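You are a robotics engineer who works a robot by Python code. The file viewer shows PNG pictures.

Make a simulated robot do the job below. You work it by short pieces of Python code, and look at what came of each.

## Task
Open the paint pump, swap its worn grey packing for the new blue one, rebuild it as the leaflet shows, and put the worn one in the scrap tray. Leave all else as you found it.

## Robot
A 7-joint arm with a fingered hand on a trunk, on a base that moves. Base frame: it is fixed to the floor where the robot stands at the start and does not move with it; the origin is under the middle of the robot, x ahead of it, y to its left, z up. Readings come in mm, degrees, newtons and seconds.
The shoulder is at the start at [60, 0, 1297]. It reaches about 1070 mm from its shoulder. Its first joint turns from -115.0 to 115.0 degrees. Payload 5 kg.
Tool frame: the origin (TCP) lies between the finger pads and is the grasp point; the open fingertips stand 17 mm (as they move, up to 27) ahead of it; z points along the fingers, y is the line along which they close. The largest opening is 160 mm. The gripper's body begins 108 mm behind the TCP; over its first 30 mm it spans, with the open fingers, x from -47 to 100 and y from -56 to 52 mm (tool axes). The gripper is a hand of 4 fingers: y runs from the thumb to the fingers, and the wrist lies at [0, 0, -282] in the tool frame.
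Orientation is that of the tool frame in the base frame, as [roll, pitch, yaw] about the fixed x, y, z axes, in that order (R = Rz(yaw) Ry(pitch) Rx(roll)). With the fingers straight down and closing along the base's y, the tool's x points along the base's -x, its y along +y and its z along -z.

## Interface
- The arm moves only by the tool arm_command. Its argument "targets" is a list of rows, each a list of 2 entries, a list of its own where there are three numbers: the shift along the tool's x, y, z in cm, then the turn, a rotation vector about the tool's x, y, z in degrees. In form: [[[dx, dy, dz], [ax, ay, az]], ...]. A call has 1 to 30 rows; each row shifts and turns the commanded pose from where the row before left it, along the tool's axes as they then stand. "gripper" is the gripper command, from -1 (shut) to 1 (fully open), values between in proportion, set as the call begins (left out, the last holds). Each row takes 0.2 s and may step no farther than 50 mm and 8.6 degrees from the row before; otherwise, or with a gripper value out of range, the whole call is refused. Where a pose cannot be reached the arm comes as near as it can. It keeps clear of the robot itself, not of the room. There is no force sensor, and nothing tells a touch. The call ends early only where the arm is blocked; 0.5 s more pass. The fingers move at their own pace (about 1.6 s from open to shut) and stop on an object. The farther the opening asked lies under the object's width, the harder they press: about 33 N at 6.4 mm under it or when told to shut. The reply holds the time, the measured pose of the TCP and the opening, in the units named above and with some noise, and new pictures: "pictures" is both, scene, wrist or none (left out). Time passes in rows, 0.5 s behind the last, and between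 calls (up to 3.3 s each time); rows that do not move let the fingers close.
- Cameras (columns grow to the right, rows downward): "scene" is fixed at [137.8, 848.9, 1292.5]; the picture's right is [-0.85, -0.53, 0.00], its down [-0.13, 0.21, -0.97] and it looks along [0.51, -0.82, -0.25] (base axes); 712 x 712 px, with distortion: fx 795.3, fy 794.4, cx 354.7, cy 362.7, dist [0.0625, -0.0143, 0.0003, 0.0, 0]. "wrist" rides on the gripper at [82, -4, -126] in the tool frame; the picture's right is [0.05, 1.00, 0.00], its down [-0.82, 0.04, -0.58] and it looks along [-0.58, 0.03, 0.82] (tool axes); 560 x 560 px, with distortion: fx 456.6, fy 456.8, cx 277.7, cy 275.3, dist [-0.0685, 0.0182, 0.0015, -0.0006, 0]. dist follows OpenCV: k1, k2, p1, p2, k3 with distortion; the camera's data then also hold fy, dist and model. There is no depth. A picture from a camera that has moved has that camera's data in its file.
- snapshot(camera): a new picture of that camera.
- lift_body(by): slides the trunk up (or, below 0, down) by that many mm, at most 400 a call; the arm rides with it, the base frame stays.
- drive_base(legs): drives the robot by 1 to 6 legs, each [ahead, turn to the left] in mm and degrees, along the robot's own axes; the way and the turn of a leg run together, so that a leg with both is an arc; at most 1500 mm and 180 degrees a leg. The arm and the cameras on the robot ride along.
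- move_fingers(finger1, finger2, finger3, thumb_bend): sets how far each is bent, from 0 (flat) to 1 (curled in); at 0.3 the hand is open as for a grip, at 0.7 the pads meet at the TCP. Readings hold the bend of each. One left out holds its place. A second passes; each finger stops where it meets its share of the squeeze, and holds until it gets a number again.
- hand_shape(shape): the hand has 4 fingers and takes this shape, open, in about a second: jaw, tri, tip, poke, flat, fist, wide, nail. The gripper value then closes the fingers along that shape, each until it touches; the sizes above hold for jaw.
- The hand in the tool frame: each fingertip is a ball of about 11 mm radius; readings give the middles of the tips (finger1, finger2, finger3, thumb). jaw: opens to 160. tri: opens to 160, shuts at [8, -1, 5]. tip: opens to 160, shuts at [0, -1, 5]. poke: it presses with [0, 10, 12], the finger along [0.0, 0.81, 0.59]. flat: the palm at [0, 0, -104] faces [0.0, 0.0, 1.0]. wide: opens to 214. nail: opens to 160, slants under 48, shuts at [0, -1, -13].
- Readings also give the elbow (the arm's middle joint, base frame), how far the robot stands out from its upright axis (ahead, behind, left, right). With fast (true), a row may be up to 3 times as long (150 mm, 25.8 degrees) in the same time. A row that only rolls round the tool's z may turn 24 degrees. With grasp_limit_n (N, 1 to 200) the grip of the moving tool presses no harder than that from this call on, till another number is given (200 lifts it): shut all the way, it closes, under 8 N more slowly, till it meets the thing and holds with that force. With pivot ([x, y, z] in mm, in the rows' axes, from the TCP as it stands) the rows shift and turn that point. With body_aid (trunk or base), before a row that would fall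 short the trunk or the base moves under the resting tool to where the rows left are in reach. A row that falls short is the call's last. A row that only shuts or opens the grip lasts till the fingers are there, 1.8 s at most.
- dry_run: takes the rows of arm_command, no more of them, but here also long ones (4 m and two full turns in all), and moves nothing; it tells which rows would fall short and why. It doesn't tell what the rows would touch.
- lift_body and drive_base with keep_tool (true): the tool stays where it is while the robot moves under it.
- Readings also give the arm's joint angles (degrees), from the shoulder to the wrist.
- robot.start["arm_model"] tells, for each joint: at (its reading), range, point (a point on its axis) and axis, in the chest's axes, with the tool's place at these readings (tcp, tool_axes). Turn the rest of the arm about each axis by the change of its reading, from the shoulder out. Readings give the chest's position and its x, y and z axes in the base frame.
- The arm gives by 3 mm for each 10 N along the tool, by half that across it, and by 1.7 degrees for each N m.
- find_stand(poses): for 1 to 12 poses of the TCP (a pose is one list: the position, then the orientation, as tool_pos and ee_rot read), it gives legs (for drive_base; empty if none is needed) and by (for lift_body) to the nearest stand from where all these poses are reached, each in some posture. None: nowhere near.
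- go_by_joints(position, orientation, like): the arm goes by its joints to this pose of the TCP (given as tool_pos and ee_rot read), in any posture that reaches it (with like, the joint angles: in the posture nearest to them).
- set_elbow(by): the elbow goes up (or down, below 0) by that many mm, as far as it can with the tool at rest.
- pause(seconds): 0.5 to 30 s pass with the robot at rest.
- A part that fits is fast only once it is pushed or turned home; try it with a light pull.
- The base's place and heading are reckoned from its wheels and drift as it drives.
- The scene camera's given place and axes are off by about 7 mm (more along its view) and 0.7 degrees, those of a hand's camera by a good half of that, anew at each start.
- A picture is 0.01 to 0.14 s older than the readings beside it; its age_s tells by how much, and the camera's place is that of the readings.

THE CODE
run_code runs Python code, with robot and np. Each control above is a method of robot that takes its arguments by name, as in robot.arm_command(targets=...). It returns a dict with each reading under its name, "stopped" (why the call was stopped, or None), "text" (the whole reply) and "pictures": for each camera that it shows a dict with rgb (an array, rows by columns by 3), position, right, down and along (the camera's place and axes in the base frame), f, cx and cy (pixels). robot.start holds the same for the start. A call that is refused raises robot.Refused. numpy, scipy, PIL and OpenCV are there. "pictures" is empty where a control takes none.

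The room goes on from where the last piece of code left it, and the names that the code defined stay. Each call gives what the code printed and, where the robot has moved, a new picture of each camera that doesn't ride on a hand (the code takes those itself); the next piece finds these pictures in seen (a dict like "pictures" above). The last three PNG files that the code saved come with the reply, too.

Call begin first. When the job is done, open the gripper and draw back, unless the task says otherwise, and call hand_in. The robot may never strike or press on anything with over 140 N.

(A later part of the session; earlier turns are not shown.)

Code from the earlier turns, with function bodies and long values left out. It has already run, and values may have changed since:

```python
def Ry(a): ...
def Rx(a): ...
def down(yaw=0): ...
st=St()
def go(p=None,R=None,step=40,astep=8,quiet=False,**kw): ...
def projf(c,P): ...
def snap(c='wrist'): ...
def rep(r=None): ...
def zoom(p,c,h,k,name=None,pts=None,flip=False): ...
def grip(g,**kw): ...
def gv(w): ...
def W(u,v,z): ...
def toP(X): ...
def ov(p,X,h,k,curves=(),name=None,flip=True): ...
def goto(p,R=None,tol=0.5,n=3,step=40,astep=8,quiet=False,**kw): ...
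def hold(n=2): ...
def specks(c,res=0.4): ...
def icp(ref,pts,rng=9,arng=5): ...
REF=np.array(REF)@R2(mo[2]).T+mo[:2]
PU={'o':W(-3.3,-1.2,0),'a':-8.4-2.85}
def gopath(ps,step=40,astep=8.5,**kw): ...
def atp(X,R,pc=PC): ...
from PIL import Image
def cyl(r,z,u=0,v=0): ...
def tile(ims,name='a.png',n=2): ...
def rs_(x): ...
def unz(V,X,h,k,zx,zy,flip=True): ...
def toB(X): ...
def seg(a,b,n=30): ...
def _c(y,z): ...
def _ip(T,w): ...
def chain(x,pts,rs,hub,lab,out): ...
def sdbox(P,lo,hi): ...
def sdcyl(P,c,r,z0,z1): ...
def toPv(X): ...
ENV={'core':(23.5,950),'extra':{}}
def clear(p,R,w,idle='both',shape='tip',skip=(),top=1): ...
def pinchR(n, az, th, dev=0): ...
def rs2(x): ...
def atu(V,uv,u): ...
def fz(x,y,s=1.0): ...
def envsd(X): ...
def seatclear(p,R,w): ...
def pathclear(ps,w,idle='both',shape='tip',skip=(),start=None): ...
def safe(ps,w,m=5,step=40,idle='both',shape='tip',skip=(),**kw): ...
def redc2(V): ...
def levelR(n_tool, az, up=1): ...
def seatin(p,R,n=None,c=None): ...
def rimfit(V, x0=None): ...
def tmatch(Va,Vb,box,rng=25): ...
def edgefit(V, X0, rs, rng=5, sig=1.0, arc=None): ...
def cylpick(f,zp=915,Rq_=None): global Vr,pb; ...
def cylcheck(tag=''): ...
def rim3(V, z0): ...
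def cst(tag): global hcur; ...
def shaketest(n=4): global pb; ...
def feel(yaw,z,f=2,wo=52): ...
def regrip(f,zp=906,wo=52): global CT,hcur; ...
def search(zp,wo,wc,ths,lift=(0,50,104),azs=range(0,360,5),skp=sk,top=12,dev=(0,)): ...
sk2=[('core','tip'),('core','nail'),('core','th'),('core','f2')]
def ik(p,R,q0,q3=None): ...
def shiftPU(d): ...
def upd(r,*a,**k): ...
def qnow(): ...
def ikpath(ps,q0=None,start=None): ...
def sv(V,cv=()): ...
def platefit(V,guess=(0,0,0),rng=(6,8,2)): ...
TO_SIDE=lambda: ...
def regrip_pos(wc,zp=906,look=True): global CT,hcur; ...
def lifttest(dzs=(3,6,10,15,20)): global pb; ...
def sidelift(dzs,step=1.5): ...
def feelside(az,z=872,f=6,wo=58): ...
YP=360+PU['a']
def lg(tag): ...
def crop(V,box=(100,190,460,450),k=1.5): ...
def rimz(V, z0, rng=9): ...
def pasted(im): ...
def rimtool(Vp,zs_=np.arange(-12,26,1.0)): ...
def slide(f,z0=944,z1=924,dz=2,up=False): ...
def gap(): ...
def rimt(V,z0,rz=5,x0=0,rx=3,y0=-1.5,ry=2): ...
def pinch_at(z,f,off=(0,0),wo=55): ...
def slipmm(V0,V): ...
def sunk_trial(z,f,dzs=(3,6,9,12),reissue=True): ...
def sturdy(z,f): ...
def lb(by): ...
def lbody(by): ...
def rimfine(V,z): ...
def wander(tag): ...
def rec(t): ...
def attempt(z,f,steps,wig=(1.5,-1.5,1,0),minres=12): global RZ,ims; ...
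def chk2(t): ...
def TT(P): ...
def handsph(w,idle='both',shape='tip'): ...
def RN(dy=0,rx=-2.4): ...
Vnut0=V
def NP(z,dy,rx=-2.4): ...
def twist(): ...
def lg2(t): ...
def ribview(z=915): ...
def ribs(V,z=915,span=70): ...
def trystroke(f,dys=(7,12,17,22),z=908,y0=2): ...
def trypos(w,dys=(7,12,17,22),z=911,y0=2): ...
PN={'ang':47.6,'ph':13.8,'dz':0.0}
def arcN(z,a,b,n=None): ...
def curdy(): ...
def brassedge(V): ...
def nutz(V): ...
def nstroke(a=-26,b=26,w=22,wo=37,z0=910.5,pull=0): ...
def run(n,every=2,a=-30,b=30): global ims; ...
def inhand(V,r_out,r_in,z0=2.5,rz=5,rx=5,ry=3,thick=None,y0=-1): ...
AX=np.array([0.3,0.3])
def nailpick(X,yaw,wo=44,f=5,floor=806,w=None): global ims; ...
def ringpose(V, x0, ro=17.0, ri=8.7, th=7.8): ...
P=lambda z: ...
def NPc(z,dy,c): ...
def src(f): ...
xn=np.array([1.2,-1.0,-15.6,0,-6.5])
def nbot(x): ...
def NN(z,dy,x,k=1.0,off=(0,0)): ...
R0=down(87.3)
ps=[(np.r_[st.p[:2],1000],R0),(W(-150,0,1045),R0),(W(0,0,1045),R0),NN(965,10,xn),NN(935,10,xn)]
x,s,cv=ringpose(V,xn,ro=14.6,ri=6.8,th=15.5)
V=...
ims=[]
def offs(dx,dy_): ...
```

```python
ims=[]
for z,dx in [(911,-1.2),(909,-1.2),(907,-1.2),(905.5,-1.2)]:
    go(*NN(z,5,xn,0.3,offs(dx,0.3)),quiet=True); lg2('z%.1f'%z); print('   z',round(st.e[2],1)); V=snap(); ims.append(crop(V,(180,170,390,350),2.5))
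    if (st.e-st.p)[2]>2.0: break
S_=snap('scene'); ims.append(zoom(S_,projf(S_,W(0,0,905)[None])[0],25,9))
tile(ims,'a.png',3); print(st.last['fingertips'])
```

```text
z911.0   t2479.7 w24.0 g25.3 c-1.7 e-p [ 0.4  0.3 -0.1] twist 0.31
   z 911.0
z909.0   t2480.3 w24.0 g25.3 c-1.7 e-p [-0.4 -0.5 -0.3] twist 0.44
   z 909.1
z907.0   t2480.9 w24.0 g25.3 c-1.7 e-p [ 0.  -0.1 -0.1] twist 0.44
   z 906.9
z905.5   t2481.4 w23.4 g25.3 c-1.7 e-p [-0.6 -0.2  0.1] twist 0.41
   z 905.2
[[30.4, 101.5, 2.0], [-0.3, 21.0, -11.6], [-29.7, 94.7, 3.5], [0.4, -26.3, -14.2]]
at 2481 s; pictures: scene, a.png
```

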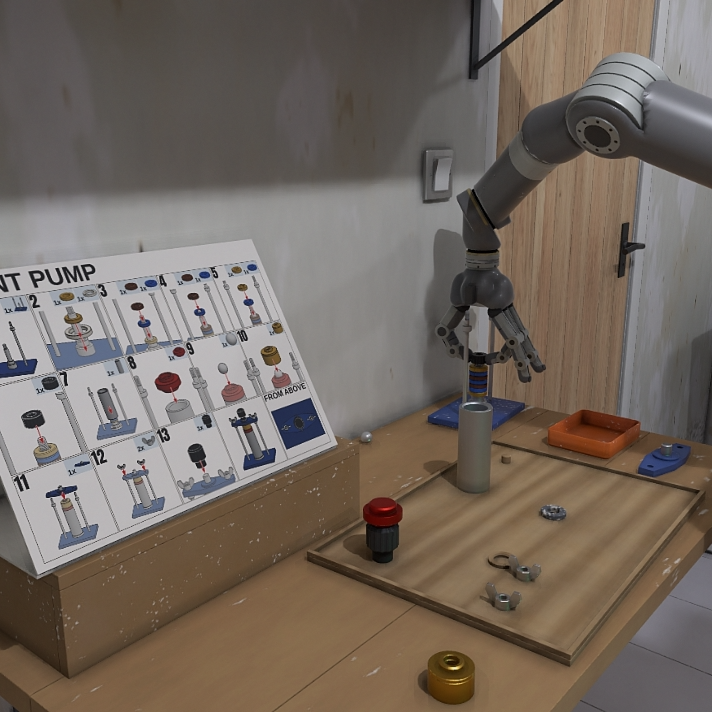

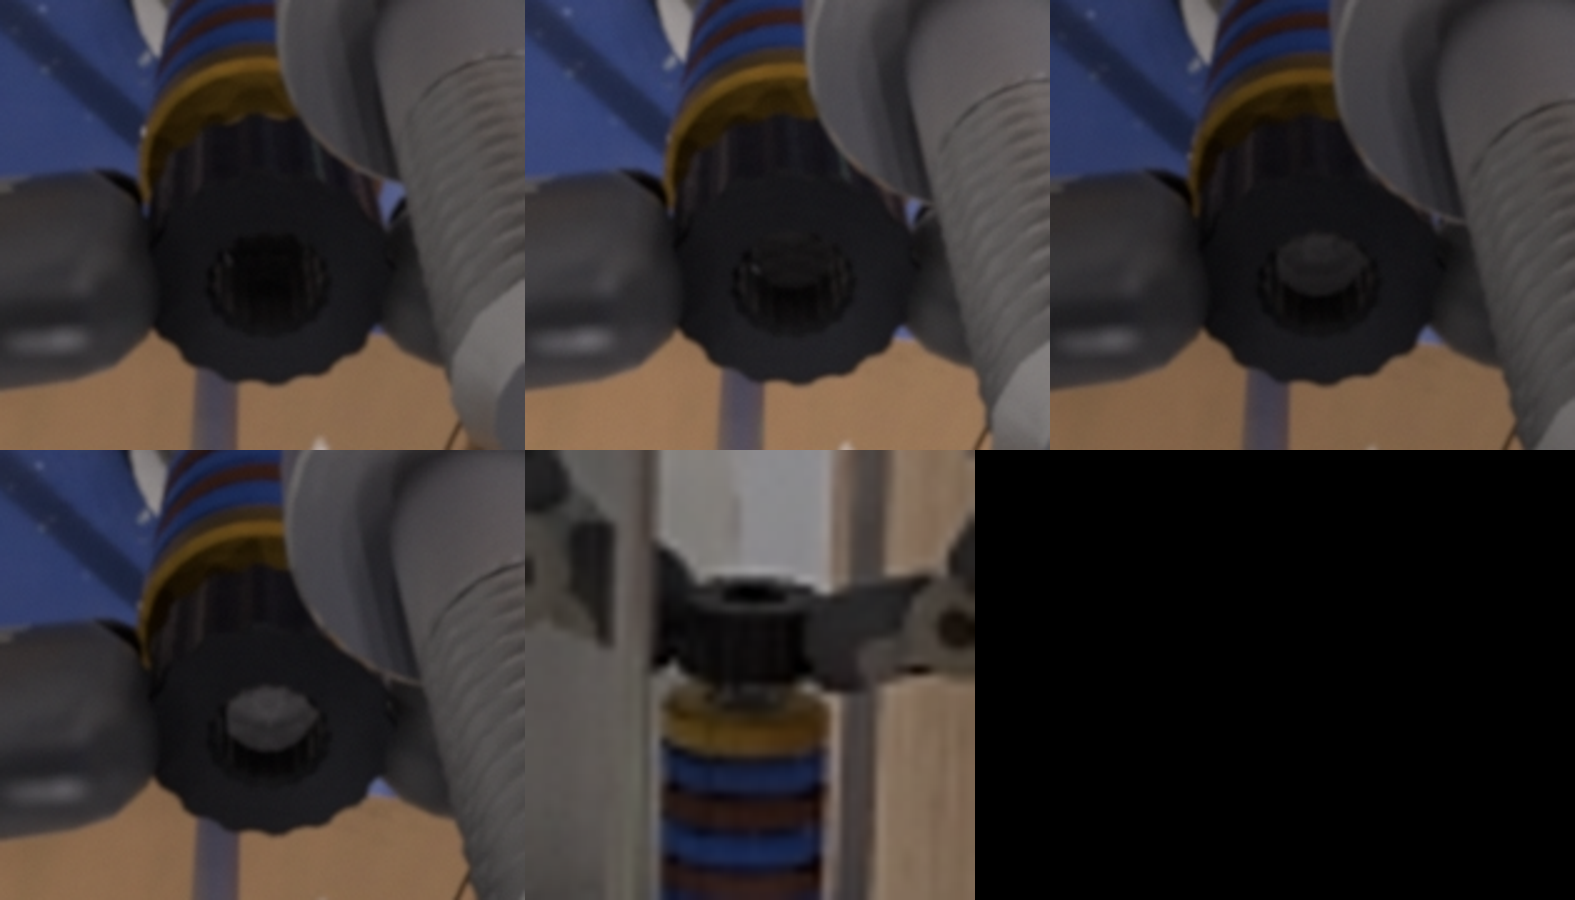

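```python
grip(gv(44),grasp_limit_n=200); hold(2); ims=[crop(snap(),(180,170,390,350),2.5)]
R0=down(87.3)
safe([NN(935,5,xn,0.3),(W(0,0,965),R0),(W(-110,0,985),R0)],44,m=3,shape='nail',skip=sk2)
print(clear(st.p,st.R,160,shape='tip'))
upd(robot.hand_shape(shape='tip')); grip(gv(37),grasp_limit_n=200); print(st.last['fingertips'])
ENV['core']=(17.5,922)
safe([NP(965,10),NP(935,20),NP(917.5,26)],37,m=3,step=20,skip=sk2)
goto(*NP(917.5,26),quiet=True,n=1)
PN['dz']=6.5; V=snap(); print(nutz(V), ribs(V,921.5))
ims.append(crop(V,(180,170,390,350),2.5)); S_=snap('scene'); ims.append(zoom(S_,projf(S_,W(0,0,905)[None])[0],25,9)); tile(ims,'a.png',3)
```

```text
[(5.7, 'rodL', 'body'), (16.8, 'wall', 'th_hub'), (16.8, 'wall', 'th_hub')]
every row is in reach

t 2485.0 est [ 576.26 -474.82  984.15] err [ 0.66 -1.45 -0.85] [-0.15 -0.15  0.16] w 42.2 q [-24.4, 45.5, -56.8, 98.8, 23.8, 70.8, 108.9] elbz 1434.2 
(37.6, 'rodL', 'th_tip')
[[30.7, 123.4, -14.1], [-0.3, 27.8, 5.9], [-30.0, 124.3, -14.5], [0.4, -30.7, 3.9]]
[(26.3, 'wall', 'th_hub'), (24.6, 'rodR', 'idle+30'), (11.6, 'rodR', 'idle+30')]
every row is in reach

t 2491.2 est [ 684.83 -479.13  921.24] err [-0.05 -0.47 -1.1 ] [ 0.35 -0.18  0.39] w 38.3 q [-12.6, 59.7, -44.5, 73.0, 18.9, 76.6, 93.3] elbz 1349.3 
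(10.0, 0.35, np.float64(7.808178672197793)) (10.0, 0.35, [0.1, 1.5])
at 2492 s; pictures: scene, a.png
```

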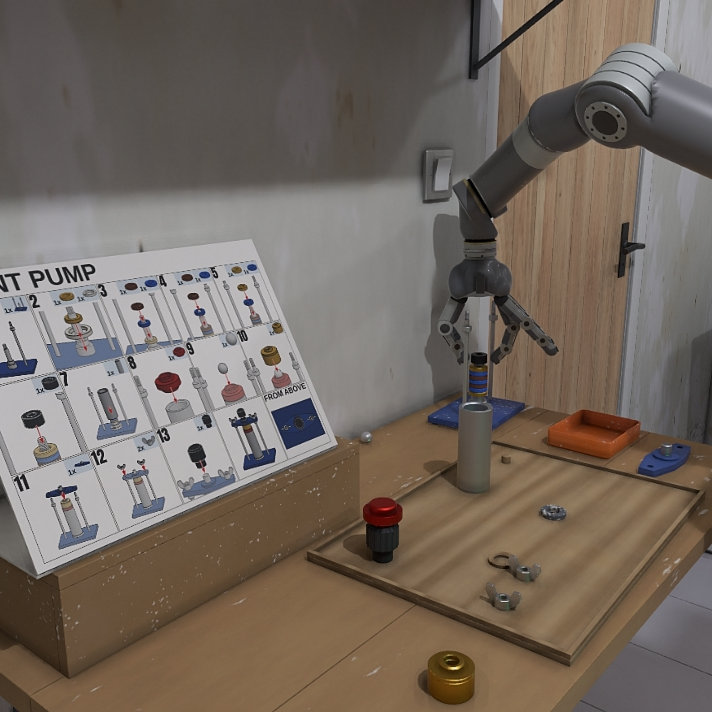

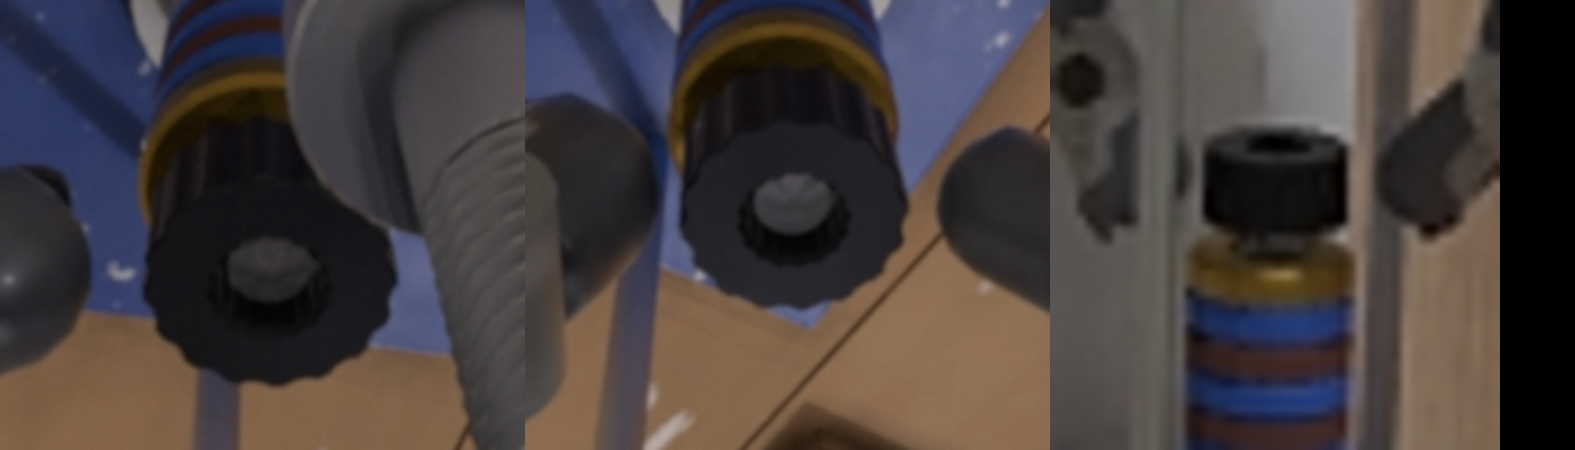

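```python
def nstroke2(a=26,b=-26,w=22,wo=37,z0=910.5,press=1.0):
    z=z0+PN['dz']
    if abs(curdy()-a)>0.5: gopath(arcN(z,curdy(),a),astep=8.5)
    else: go(*NP(z,a),quiet=True)
    if np.abs(st.e-st.p).max()>1.3: goto(*NP(z,a),quiet=True,n=1)
    grip(gv(w),grasp_limit_n=200); g0=gap(); E0=st.R.T@(st.e-st.p)
    n=int(np.ceil(abs(b-a)/8.3)); gopath([NP(z-press*min(1,(i+1)/2),d) for i,d in enumerate(np.linspace(a,b,n+1)[1:])],astep=8.5)
    E1=st.R.T@(st.e-st.p); g1=gap(); tw=twist()
    grip(gv(wo)); V=snap(); ph,amp,dz=nutz(V)
    exp=b-a; d=(ph-PN['ph']-exp+11.25)%22.5-11.25; PN['ang']+=exp+d; PN['ph']=ph
    print('ang %.0f (%+.1f) ph %.1f amp %.2f dz %.1f (mod %.1f)| g %.1f %.1f E %s %s tw %.2f'%(PN['ang'],d,ph,amp,dz,PN['dz'],g0,g1,np.round(E0,1),np.round(E1,1),tw))
    assert np.abs(E1[:2]).max()<3.5,'side push'
    PN['dz']=max(0,PN['ang']/360*1.75)
    return V,dz,d,tw
PN.update(ang=1480.,ph=10.0,dz=7.2); ims=[]
for i in range(6):
    V,dz,d,tw=nstroke2(28,-28); ims.append(crop(V,(180,170,390,350),2.2))
tile(ims,'a.png',3)
```

```text
ang 1422 (-2.3) ph 19.2 amp 0.37 dz 7.5 (mod 7.2)| g 23.7 23.7 E [-0.8  0.1  0.8] [-0.3 -0.1 -1.3] tw -0.01
ang 1368 (+2.5) ph 10.7 amp 0.39 dz 7.7 (mod 6.9)| g 24.1 24.3 E [0.4 0.6 0.3] [ 0.  -0.6 -0.4] tw 0.33
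ang 1310 (-2.6) ph 19.6 amp 0.34 dz 7.7 (mod 6.7)| g 22.7 23.6 E [ 0.6 -0.1  0.8] [ 1.3 -0.7 -0.2] tw 0.23
ang 1257 (+3.1) ph 11.7 amp 0.41 dz 6.9 (mod 6.4)| g 25.3 25.3 E [-0.6  0.3  0.4] [0.9 0.4 0.3] tw 0.21
ang 1199 (-1.5) ph 21.7 amp 0.35 dz 7.1 (mod 6.1)| g 22.7 22.7 E [-0.2  0.1  1.3] [0.5 0.2 1. ] tw 0.47
ang 1147 (+3.8) ph 14.5 amp 0.39 dz 6.1 (mod 5.8)| g 21.8 21.8 E [-0.5  0.5  2.2] [0.2 0.4 1. ] tw -0.04
at 2535 s; pictures: scene, a.png
```

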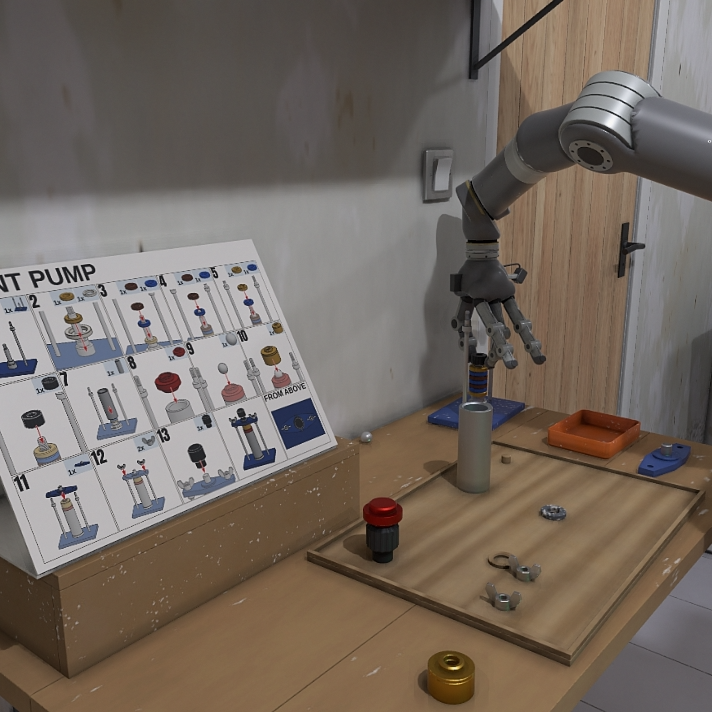

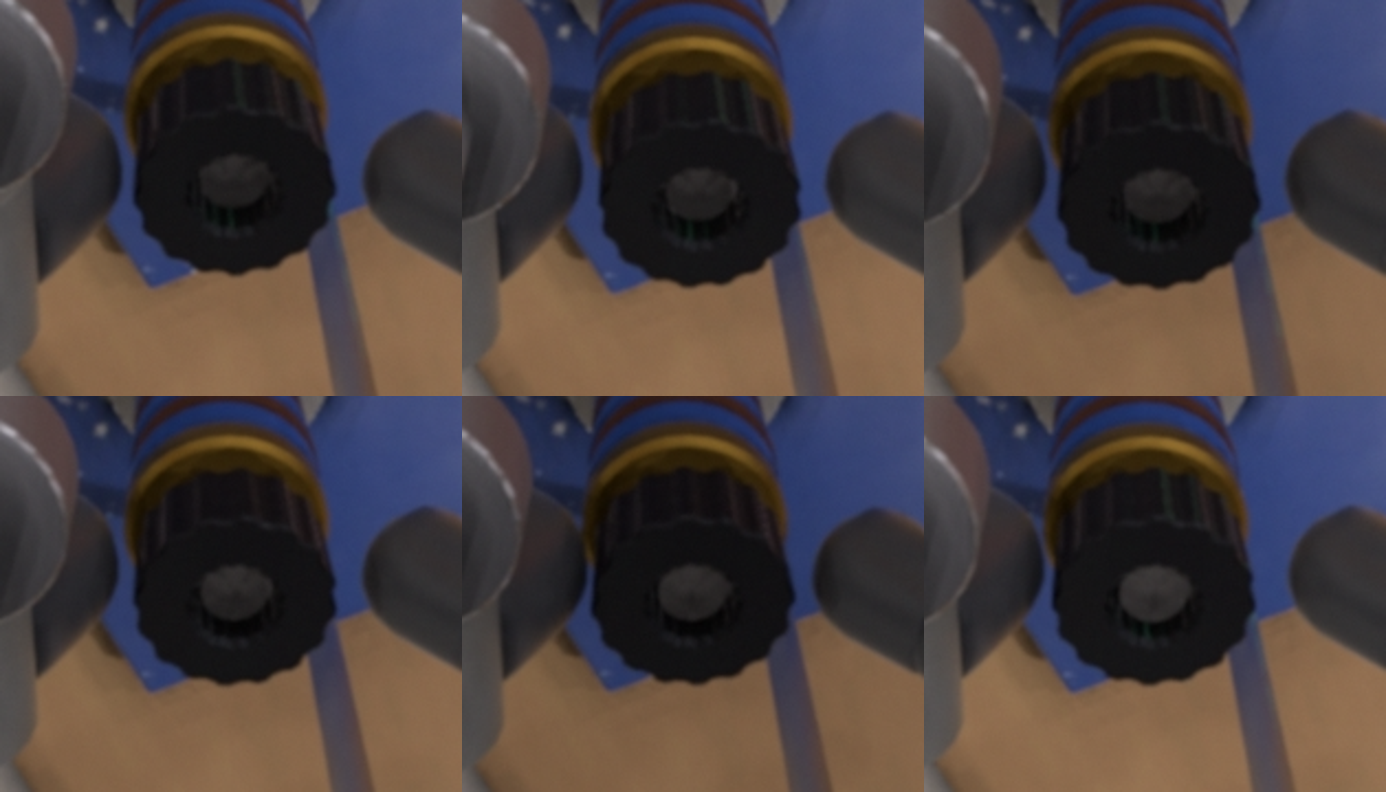

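```python
ims=[]
for i in range(9):
    V,dz,d,tw=nstroke2(26,-26,press=0.5); ims.append(crop(V,(180,170,390,350),2.2))
tile(ims,'a.png',3)
```

```text
ang 1094 (-1.0) ph 6.5 amp 0.36 dz 6.0 (mod 5.6)| g 25.2 24.3 E [0.8 0.2 0.6] [0.5 0.3 0.6] tw 0.39
ang 1044 (+2.1) ph 1.6 amp 0.32 dz 5.7 (mod 5.3)| g 22.7 22.8 E [-0.4 -0.2  0.9] [-0.3 -0.   0.7] tw 0.32
ang 990 (-1.9) ph 15.2 amp 0.41 dz 5.9 (mod 5.1)| g 24.8 22.8 E [ 0.2 -0.2 -0.4] [0.6 0.  0. ] tw 0.53
ang 940 (+2.0) ph 10.2 amp 0.37 dz 4.6 (mod 4.8)| g 23.5 23.5 E [0.5 0.3 0.7] [-0.4 -1.   0.9] tw 0.14
ang 887 (-1.6) ph 1.6 amp 0.32 dz 4.8 (mod 4.6)| g 24.5 25.3 E [ 0.7 -0.1  1.7] [ 1.5 -0.6  0.9] tw 0.01
ang 835 (+0.7) ph 17.8 amp 0.38 dz 5.4 (mod 4.3)| g 23.9 23.9 E [ 0.3 -0.3  1.7] [ 0.4 -0.2 -1.4] tw 0.43
ang 788 (+4.8) ph 15.6 amp 0.42 dz 5.4 (mod 4.1)| g 23.1 23.1 E [ 0.   0.7 -0.5] [ 0.4  0.2 -1.5] tw 0.12
ang 735 (-1.5) ph 7.1 amp 0.31 dz 4.1 (mod 3.8)| g 23.1 22.6 E [-0.2  0.3  1.1] [-0.1  0.3  2. ] tw -0.07
ang 684 (+1.4) ph 1.5 amp 0.32 dz 4.5 (mod 3.6)| g 24.2 24.2 E [-0.8 -0.8  1.4] [-1.1  0.   1.2] tw -0.02
at 2597 s; pictures: scene, a.png
```

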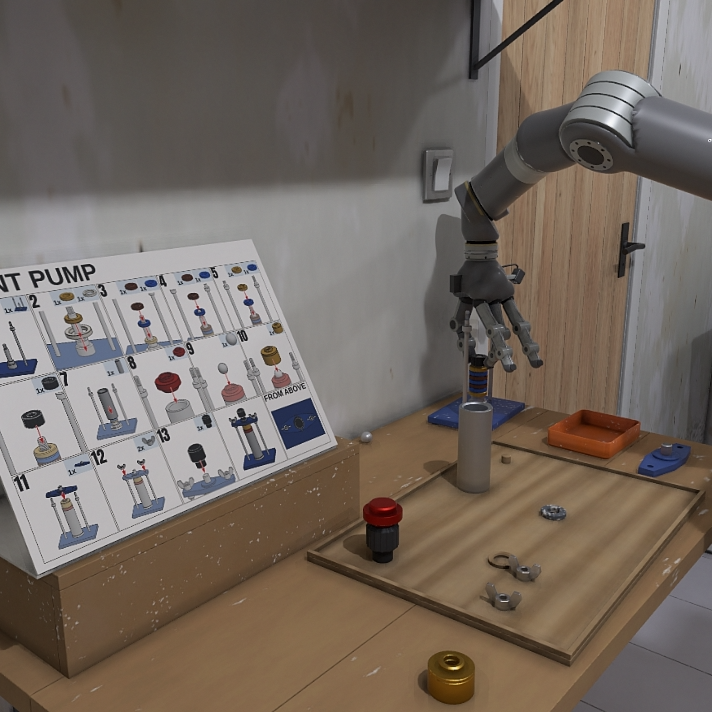

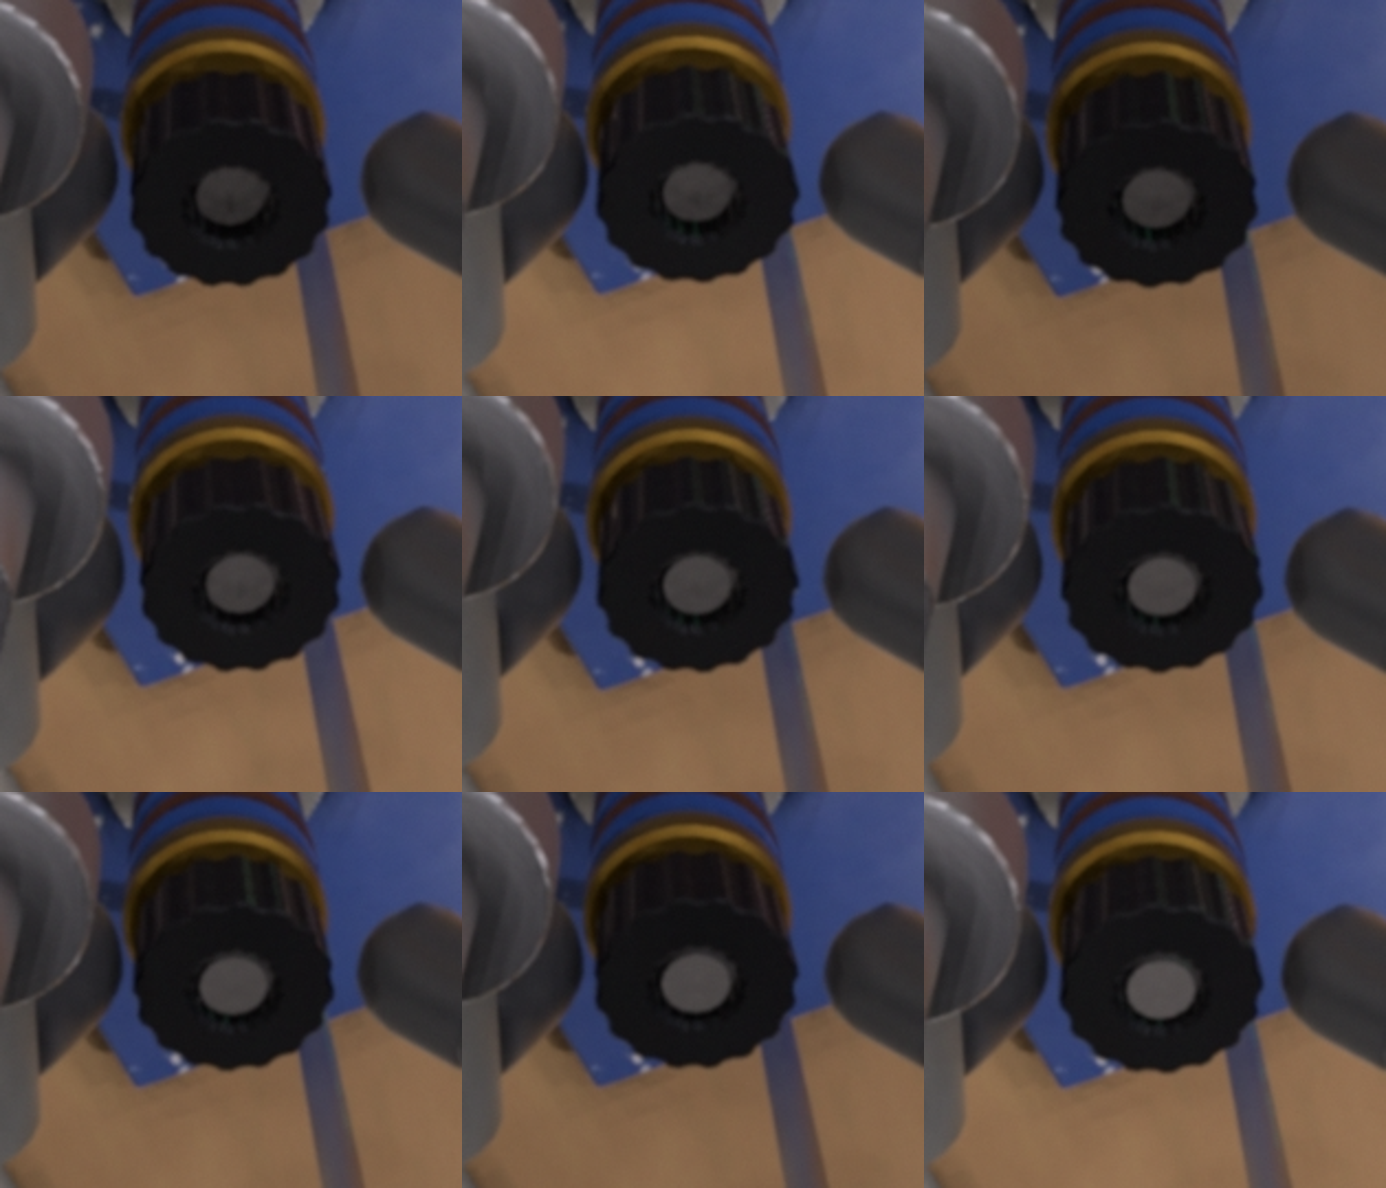

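```python
ims=[]
for i in range(9):
    V,dz,d,tw=nstroke2(26,-26,press=0.3); ims.append(crop(V,(180,170,390,350),2.2))
    if abs(tw)>1.5: break
tile(ims,'a.png',3)
```

```text
ang 629 (-2.8) ph 14.2 amp 0.41 dz 3.5 (mod 3.3)| g 23.6 23.6 E [ 0.  -0.7  1.5] [-0.2 -0.3  1.4] tw 0.29
ang 579 (+2.2) ph 9.4 amp 0.34 dz 3.4 (mod 3.1)| g 23.2 22.9 E [ 0.2 -0.5  2.1] [ 0.  -0.7  1.2] tw 0.42
ang 526 (-1.7) ph 0.7 amp 0.32 dz 3.2 (mod 2.8)| g 24.2 25.6 E [0.1 0.2 2.5] [-0.  -0.2  1.4] tw 0.34
ang 475 (+0.9) ph 17.1 amp 0.42 dz 3.5 (mod 2.6)| g 23.2 22.5 E [0.1 0.4 1.2] [-0.1 -0.4 -0. ] tw 0.28
ang 428 (+5.1) ph 15.2 amp 0.44 dz 3.0 (mod 2.3)| g 24.2 24.2 E [ 0.1 -0.2  1.5] [ 0.1 -0.5  1.7] tw 0.13
ang 374 (-1.3) ph 6.9 amp 0.33 dz 2.8 (mod 2.1)| g 23.6 23.1 E [ 0.6 -0.4  0.3] [ 0.1 -0.1 -0.5] tw 0.07
ang 324 (+1.2) ph 1.1 amp 0.32 dz 1.7 (mod 1.8)| g 25.0 24.0 E [ 0.4 -0.9  0.4] [0.5 0.3 0.5] tw 0.37
ang 270 (-1.6) ph 15.0 amp 0.41 dz 2.2 (mod 1.6)| g 24.4 24.2 E [ 0.5 -0.6  1.5] [ 0.7 -0.   0. ] tw 0.29
ang 220 (+2.0) ph 10.0 amp 0.42 dz 1.8 (mod 1.3)| g 23.2 23.9 E [ 1.2  0.9 -0.3] [ 0.5 -0.1 -1.1] tw 0.36
at 2660 s; pictures: scene, a.png
```

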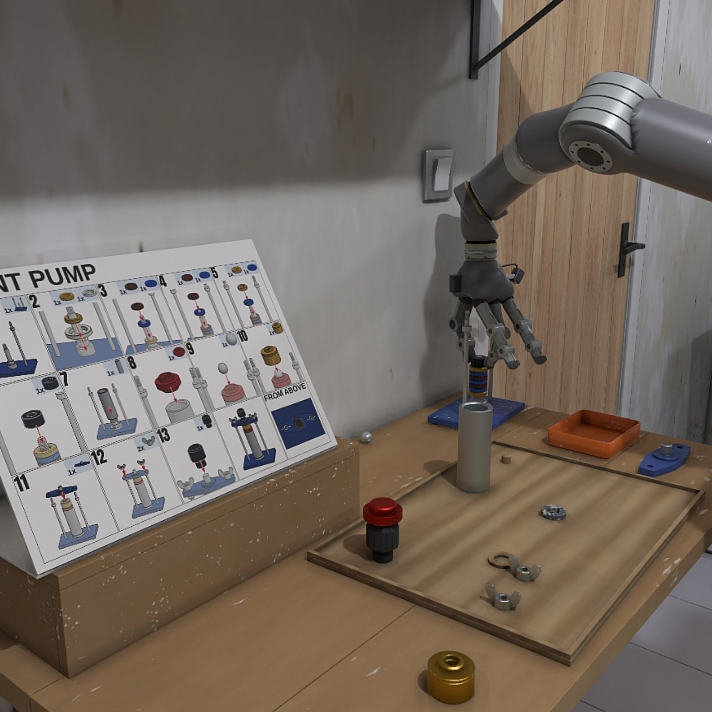

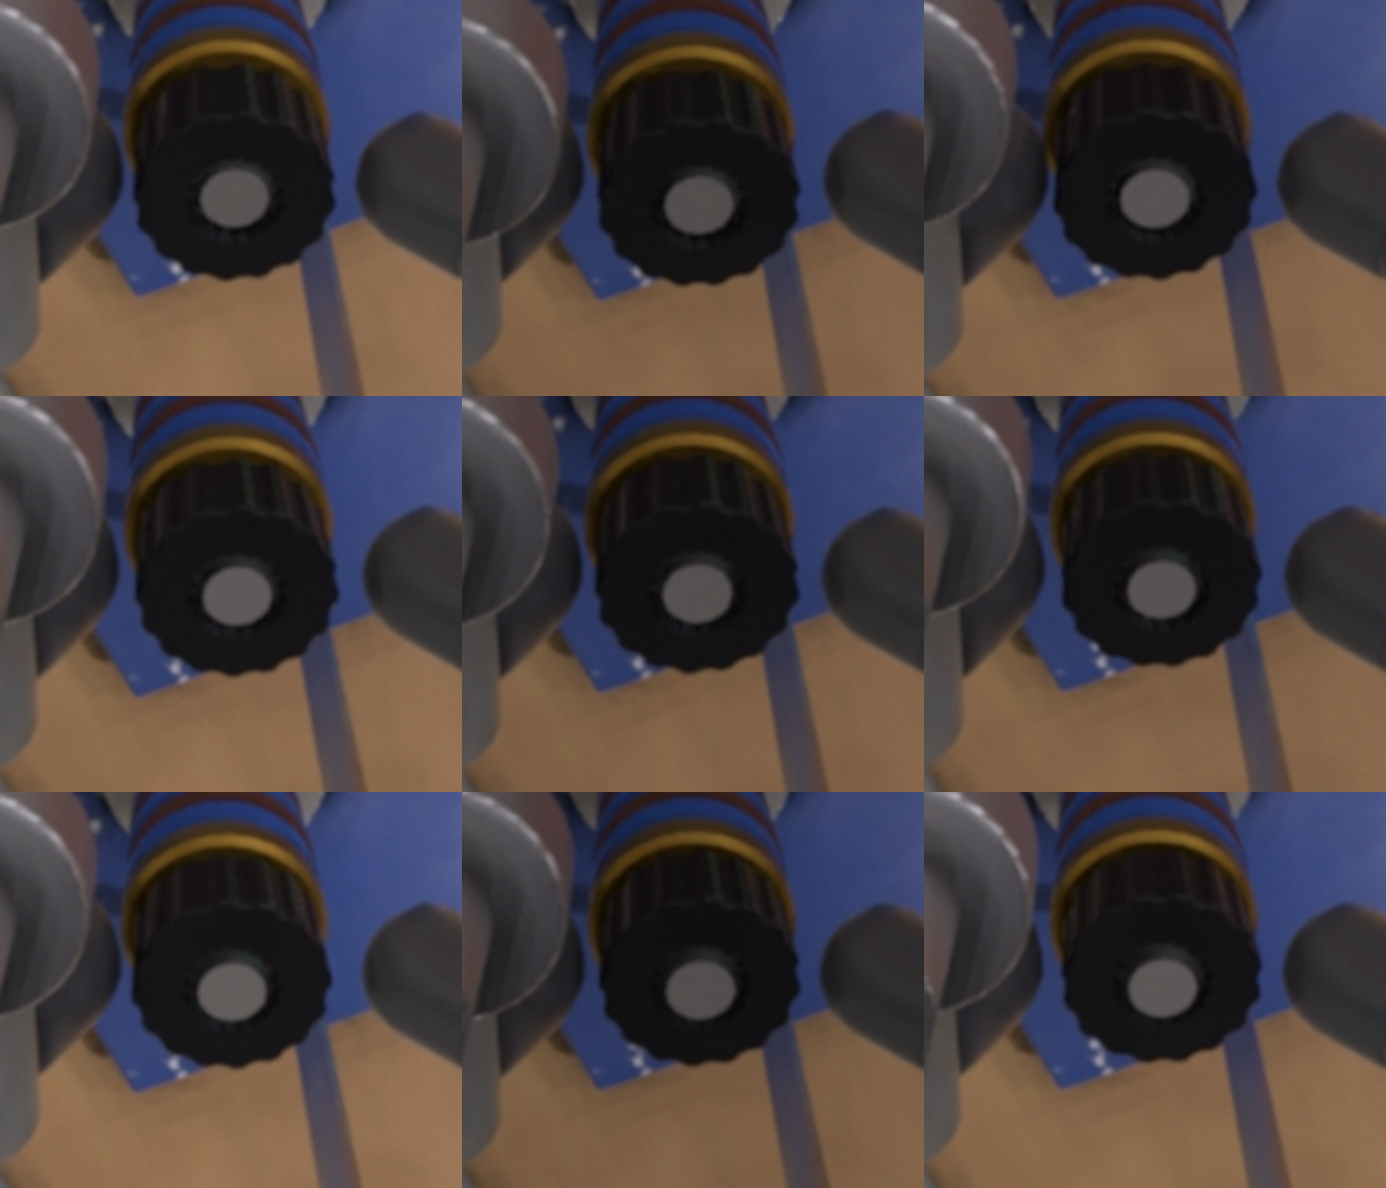

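```python
ims=[]
for i in range(6):
    p0=PN['ph']; V,dz,d,tw=nstroke2(26,-26,press=0.0); ims.append(crop(V,(180,170,390,350),2.2))
    if abs((PN['ph']-p0+11.25)%22.5-11.25)<1.0 and tw>0.6: break
tile(ims,'a.png',3)
```

```text
trunk z 1179.1 -> 1180.5
ang 167 (-0.6) ph 2.4 amp 0.30 dz 2.0 (mod 1.1)| g 24.9 24.4 E [0.4 0.6 0.1] [ 0.3  0.1 -0.6] tw 0.15
ang 115 (+0.1) ph 18.0 amp 0.39 dz 1.5 (mod 0.8)| g 22.4 24.4 E [ 0.  -0.1 -0.8] [ 0.7 -0.1 -1.6] tw 0.40
ang 54 (-9.1) ph 1.9 amp 0.29 dz 1.4 (mod 0.6)| g 25.6 18.1 E [1.5 0.5 0.9] [ 1.3 -0.4 -0.1] tw 0.22
ang -1 (-3.1) ph 14.3 amp 0.41 dz 1.6 (mod 0.3)| g 24.3 20.2 E [0.  0.1 1.8] [0.9 0.2 0.1] tw 0.30
ang -47 (+5.3) ph 12.6 amp 0.42 dz 1.4 (mod 0.0)| g 24.6 24.2 E [-0.9 -0.3  0.7] [-0.3 -0.2  0.4] tw 0.19
ang -89 (+10.8) ph 16.4 amp 0.43 dz 1.2 (mod 0.0)| g 17.4 18.9 E [-0.9 -0.5 -0.1] [-1.3  0.5 -0.3] tw 0.53
at 2703 s; pictures: scene, a.png
```

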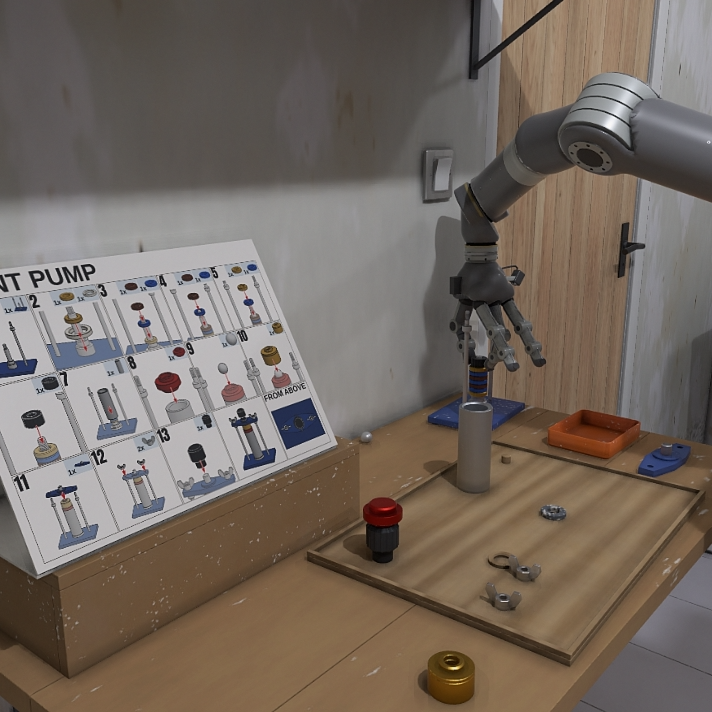

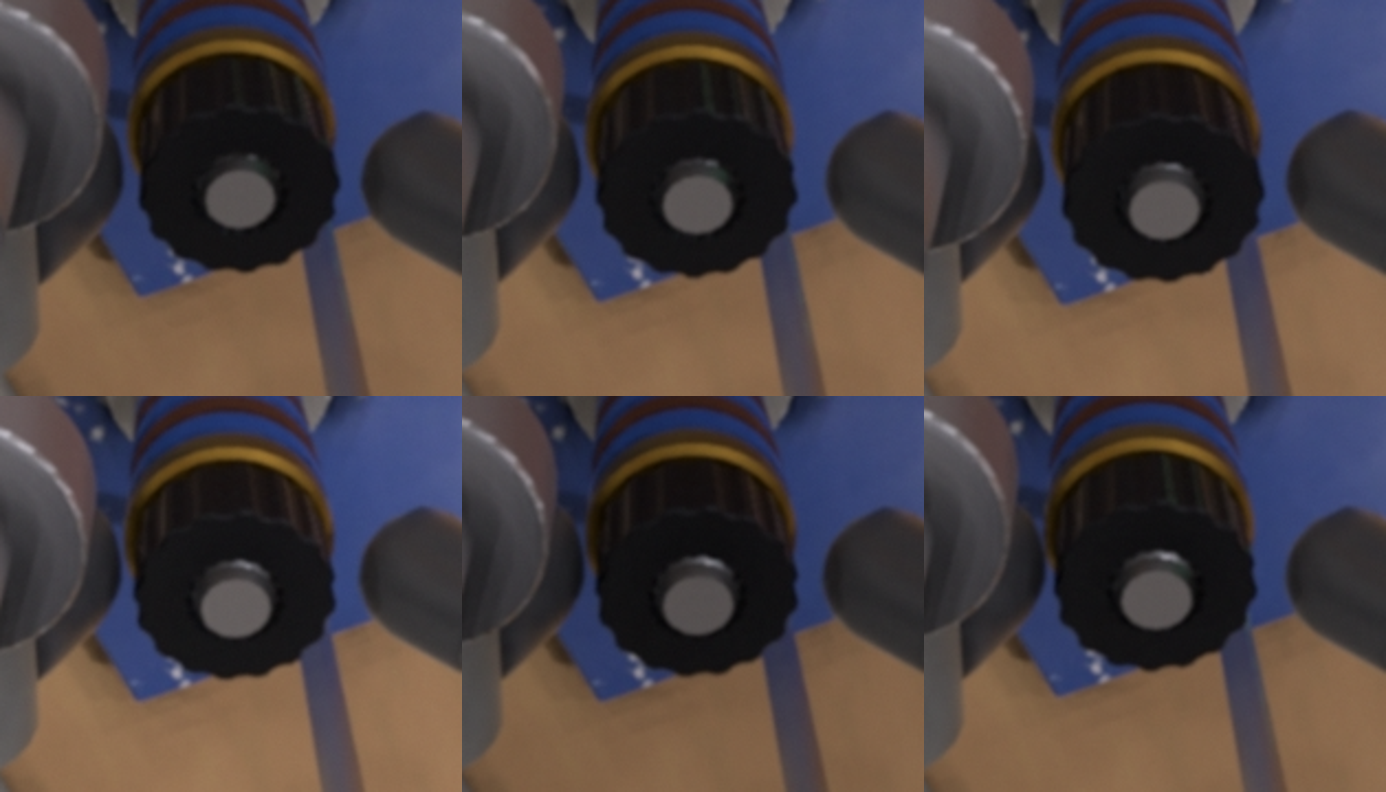

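```python
def nfine(w=22,z=910.8,dys=(21,16,11,6),wo=37):
    gopath(arcN(z,curdy(),26),astep=8.5) if abs(curdy()-26)>0.5 else None
    goto(*NP(z,26),quiet=True,n=2); o=[ribs(snap(),915.3,55)]
    grip(gv(w),grasp_limit_n=200); print('pre',o[0],'gap',round(gap(),1),'gripped',ribs(snap(),915.3,55))
    for d in dys:
        go(*NP(z,d),quiet=True); print('  ',d,ribs(snap(),915.3,55),'g %.1f tw %.2f'%(gap(),twist()),np.round(st.R.T@(st.e-st.p),1),np.array(st.last['fingertips'])[[1,3],0])
    grip(gv(wo)); V=snap(); print('post',ribs(V,915.3,55),nutz(V)); return V
V=nfine(); V=nfine()
ims=[crop(V,(180,170,390,350),2.5)]; S_=snap('scene'); ims.append(zoom(S_,projf(S_,W(0,0,905)[None])[0],25,9)); tile(ims,'a.png',2)
```

```text
pre (17.2, 0.38, [-0.2, 0.7]) gap 24.0 gripped (17.2, 0.36, [-0.9, 0.9])
   21 (16.3, 0.38, [-0.5, 1.1]) g 22.5 tw 0.64 [-0.9 -0.4  0.1] [ 0.5 -0.6]
   16 (11.3, 0.35, [-0.0, 1.4]) g 23.6 tw 0.39 [-1.  -0.6 -0.1] [ 0.5 -0.8]
   11 (8.5, 0.38, [-0.1, 0.7]) g 24.7 tw 0.62 [-0.4 -0.1 -0.1] [ 0.  -0.8]
   6 (5.7, 0.4, [0.0, 0.8]) g 24.7 tw 1.06 [-0.4 -0.1 -0.1] [ 0.  -0.8]
post (6.4, 0.34, [-0.0, 0.5]) (5.9, 0.36, np.float64(1.1343859077231324))
pre (5.8, 0.37, [-0.0, 1.0]) gap 24.0 gripped (6.3, 0.38, [-0.5, 0.8])
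   21 (5.9, 0.37, [0.1, 1.3]) g 23.3 tw 0.31 [-0.2 -1.2  0.9] [ 0.1 -0.2]
   16 (4.5, 0.37, [-0.1, 0.9]) g 23.0 tw 0.31 [ 0.8 -0.9  0.5] [0.1 0.3]
   11 (4.2, 0.4, [0.2, 0.9]) g 23.0 tw 0.46 [ 0.4 -1.4  0.2] [0.1 0.3]
   6 (2.5, 0.38, [-0.4, 0.9]) g 23.0 tw 0.79 [ 0.9 -0.4 -0.2] [0.1 0.3]
post (2.9, 0.36, [0.2, 1.5]) (2.8, 0.37, np.float64(1.4348318321206697))
at 2721 s; pictures: scene, a.png
```

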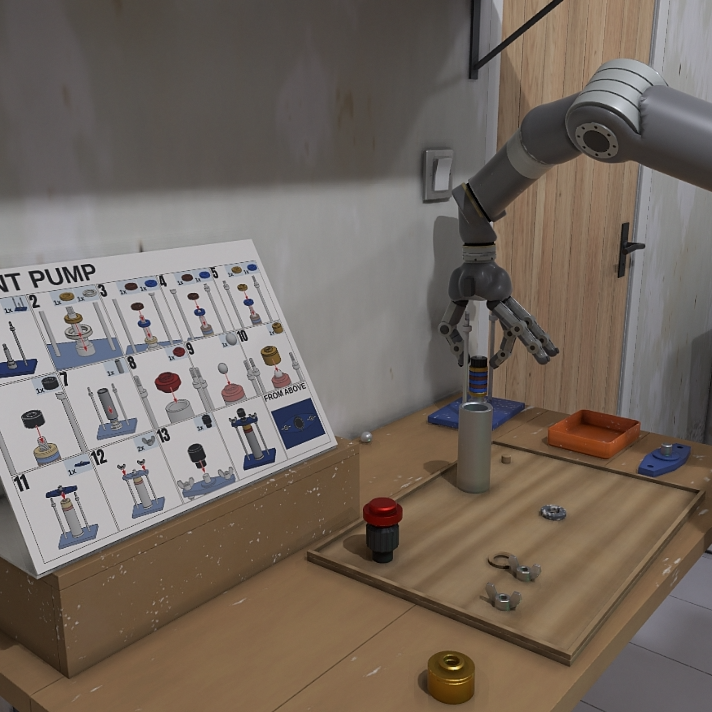

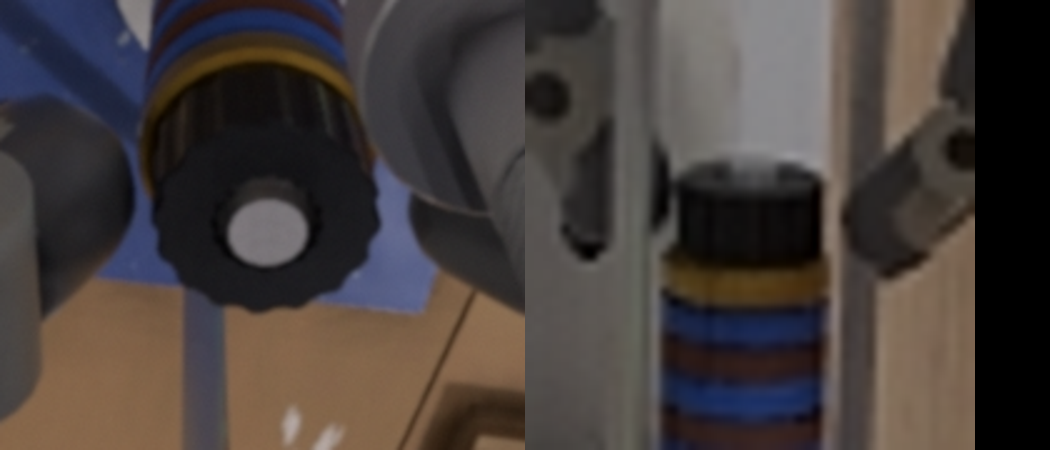

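```python
import os
def walk(o,name,depth=0):
    if isinstance(o,dict):
        if 'rgb' in o and 'est' in o:
            e=o['est'][0]; 
            if o['rgb'].shape[0]==560 and np.linalg.norm(e[:2]-W(0,0,0)[:2])<40 and e[2]<960: print(name,np.round(e,1),round(float(np.degrees(np.arctan2(-o['est'][1][1,0],-o['est'][1][0,0]))),1),o['tips'][1][1],o.get('age_s'))
            return
        if depth<2:
            for k,v in list(o.items()): walk(v,name+'[%r]'%k,depth+1)
    elif isinstance(o,(list,tuple)) and depth<2 and len(o)<60:
        for i,v in enumerate(o): walk(v,name+'[%d]'%i,depth+1)
for k,v in list(globals().items()):
    if not k.startswith('__'): walk(v,k)
print(sorted(os.listdir('.'))[:80]); import datetime; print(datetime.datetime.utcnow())
```

```text
V [ 684.8 -478.   915.8] 93.7 27.6 0.035
V1 [ 683.5 -478.2  941.6] 87.5 25.6 0.032
V0 [ 685.  -479.   923.5] 87.5 25.7 0.025
V_cyl_seat [ 684.7 -478.4  937.7] 32.2 30.3 0.018
Traceback (most recent call last):
  File "code251", line 13, in <module>
    if not k.startswith('__'): walk(v,k)
                               ~~~~^^^^^
  File "code251", line 9, in walk
    for k,v in list(o.items()): walk(v,name+'[%r]'%k,depth+1)
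                                            ~~~~~~^~
TypeError: not all arguments converted during string formatting
at 2721 s; pictures: none, as the robot has not moved
```

```python
def walk(o,name,depth=0):
    if isinstance(o,dict):
        if 'rgb' in o and 'est' in o:
            e=o['est'][0]; 
            if o['rgb'].shape[0]==560 and np.linalg.norm(e[:2]-W(0,0,0)[:2])<40 and e[2]<960: print(name,np.round(e,1),round(float(np.degrees(np.arctan2(-o['est'][1][1,0],-o['est'][1][0,0]))),1),o['tips'][1][1],o.get('age_s'))
            return
        if depth<2:
            for k,v in list(o.items()): walk(v,name+'['+repr(k)+']',depth+1)
    elif isinstance(o,(list,tuple)) and depth<2 and len(o)<60:
        for i,v in enumerate(o): walk(v,name+'[%d]'%i,depth+1)
for k,v in list(globals().items()):
    if not k.startswith('__'): walk(v,k)
import os
print(sorted(os.listdir('.'))[:80])
```

```text
V [ 684.8 -478.   915.8] 93.7 27.6 0.035
V1 [ 683.5 -478.2  941.6] 87.5 25.6 0.032
V0 [ 685.  -479.   923.5] 87.5 25.7 0.025
V_cyl_seat [ 684.7 -478.4  937.7] 32.2 30.3 0.018
Vc0 [ 684.7 -480.1  919.9] 85.1 41.7 0.044
Vc1 [ 684.7 -480.1  919.8] 85.1 31.0 0.045
Vc2 [ 684.6 -480.   919.9] 85.1 30.2 0.045
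Vc3 [ 684.6 -480.   919.9] 85.1 30.2 0.045
Vr [ 685.2 -479.3  910.7] 82.4 30.9 0.029
Vside [ 685.2 -477.4  880.7] 89.2 30.0 0.036
Vnut0 [ 684.1 -478.2  939.7] 87.5 31.0 0.037
['.link', '.mark', '.new', '.shown', 'a.png', 'b.png', 'c.png', 'd.png', 'now.json', 'pics', 'printed.txt']
at 2721 s; pictures: none, as the robot has not moved
```

```python
pv,Rv=Vnut0['est']; go(*NP(930,3),quiet=True); goto(pv,Rv,quiet=True,tol=0.3,n=4); rep()
V=snap()
def rodvsnut(V,z=915):
    ph,amp,c=ribs(V,z,55)
    Xr,_=edgefit(V,W(AX[0],AX[1],917.5),[(5.0,0)],rng=4,sig=0.7)
    return ph,c,np.round(toP(Xr)[:2],2)
print(rodvsnut(Vnut0),rodvsnut(V))
tile([ov(Vnut0,W(0,0,910),55,7,flip=False),ov(V,W(0,0,910),55,7,flip=False)],'a.png',2)
```

```text
t 2723.8 est [ 684.55 -478.86  940.24] err [ 0.48 -0.67  0.5 ] [-0.03 -0.1   0.26] w 38.0 q [-15.7, 61.5, -52.1, 72.4, 22.8, 82.6, 114.2] elbz 1343.8 
(11.8, [0.6, 0.3], array([0.59, 0.51])) (2.6, [0.2, 0.5], array([0.19, 0.59]))
at 2724 s; pictures: scene, a.png
```

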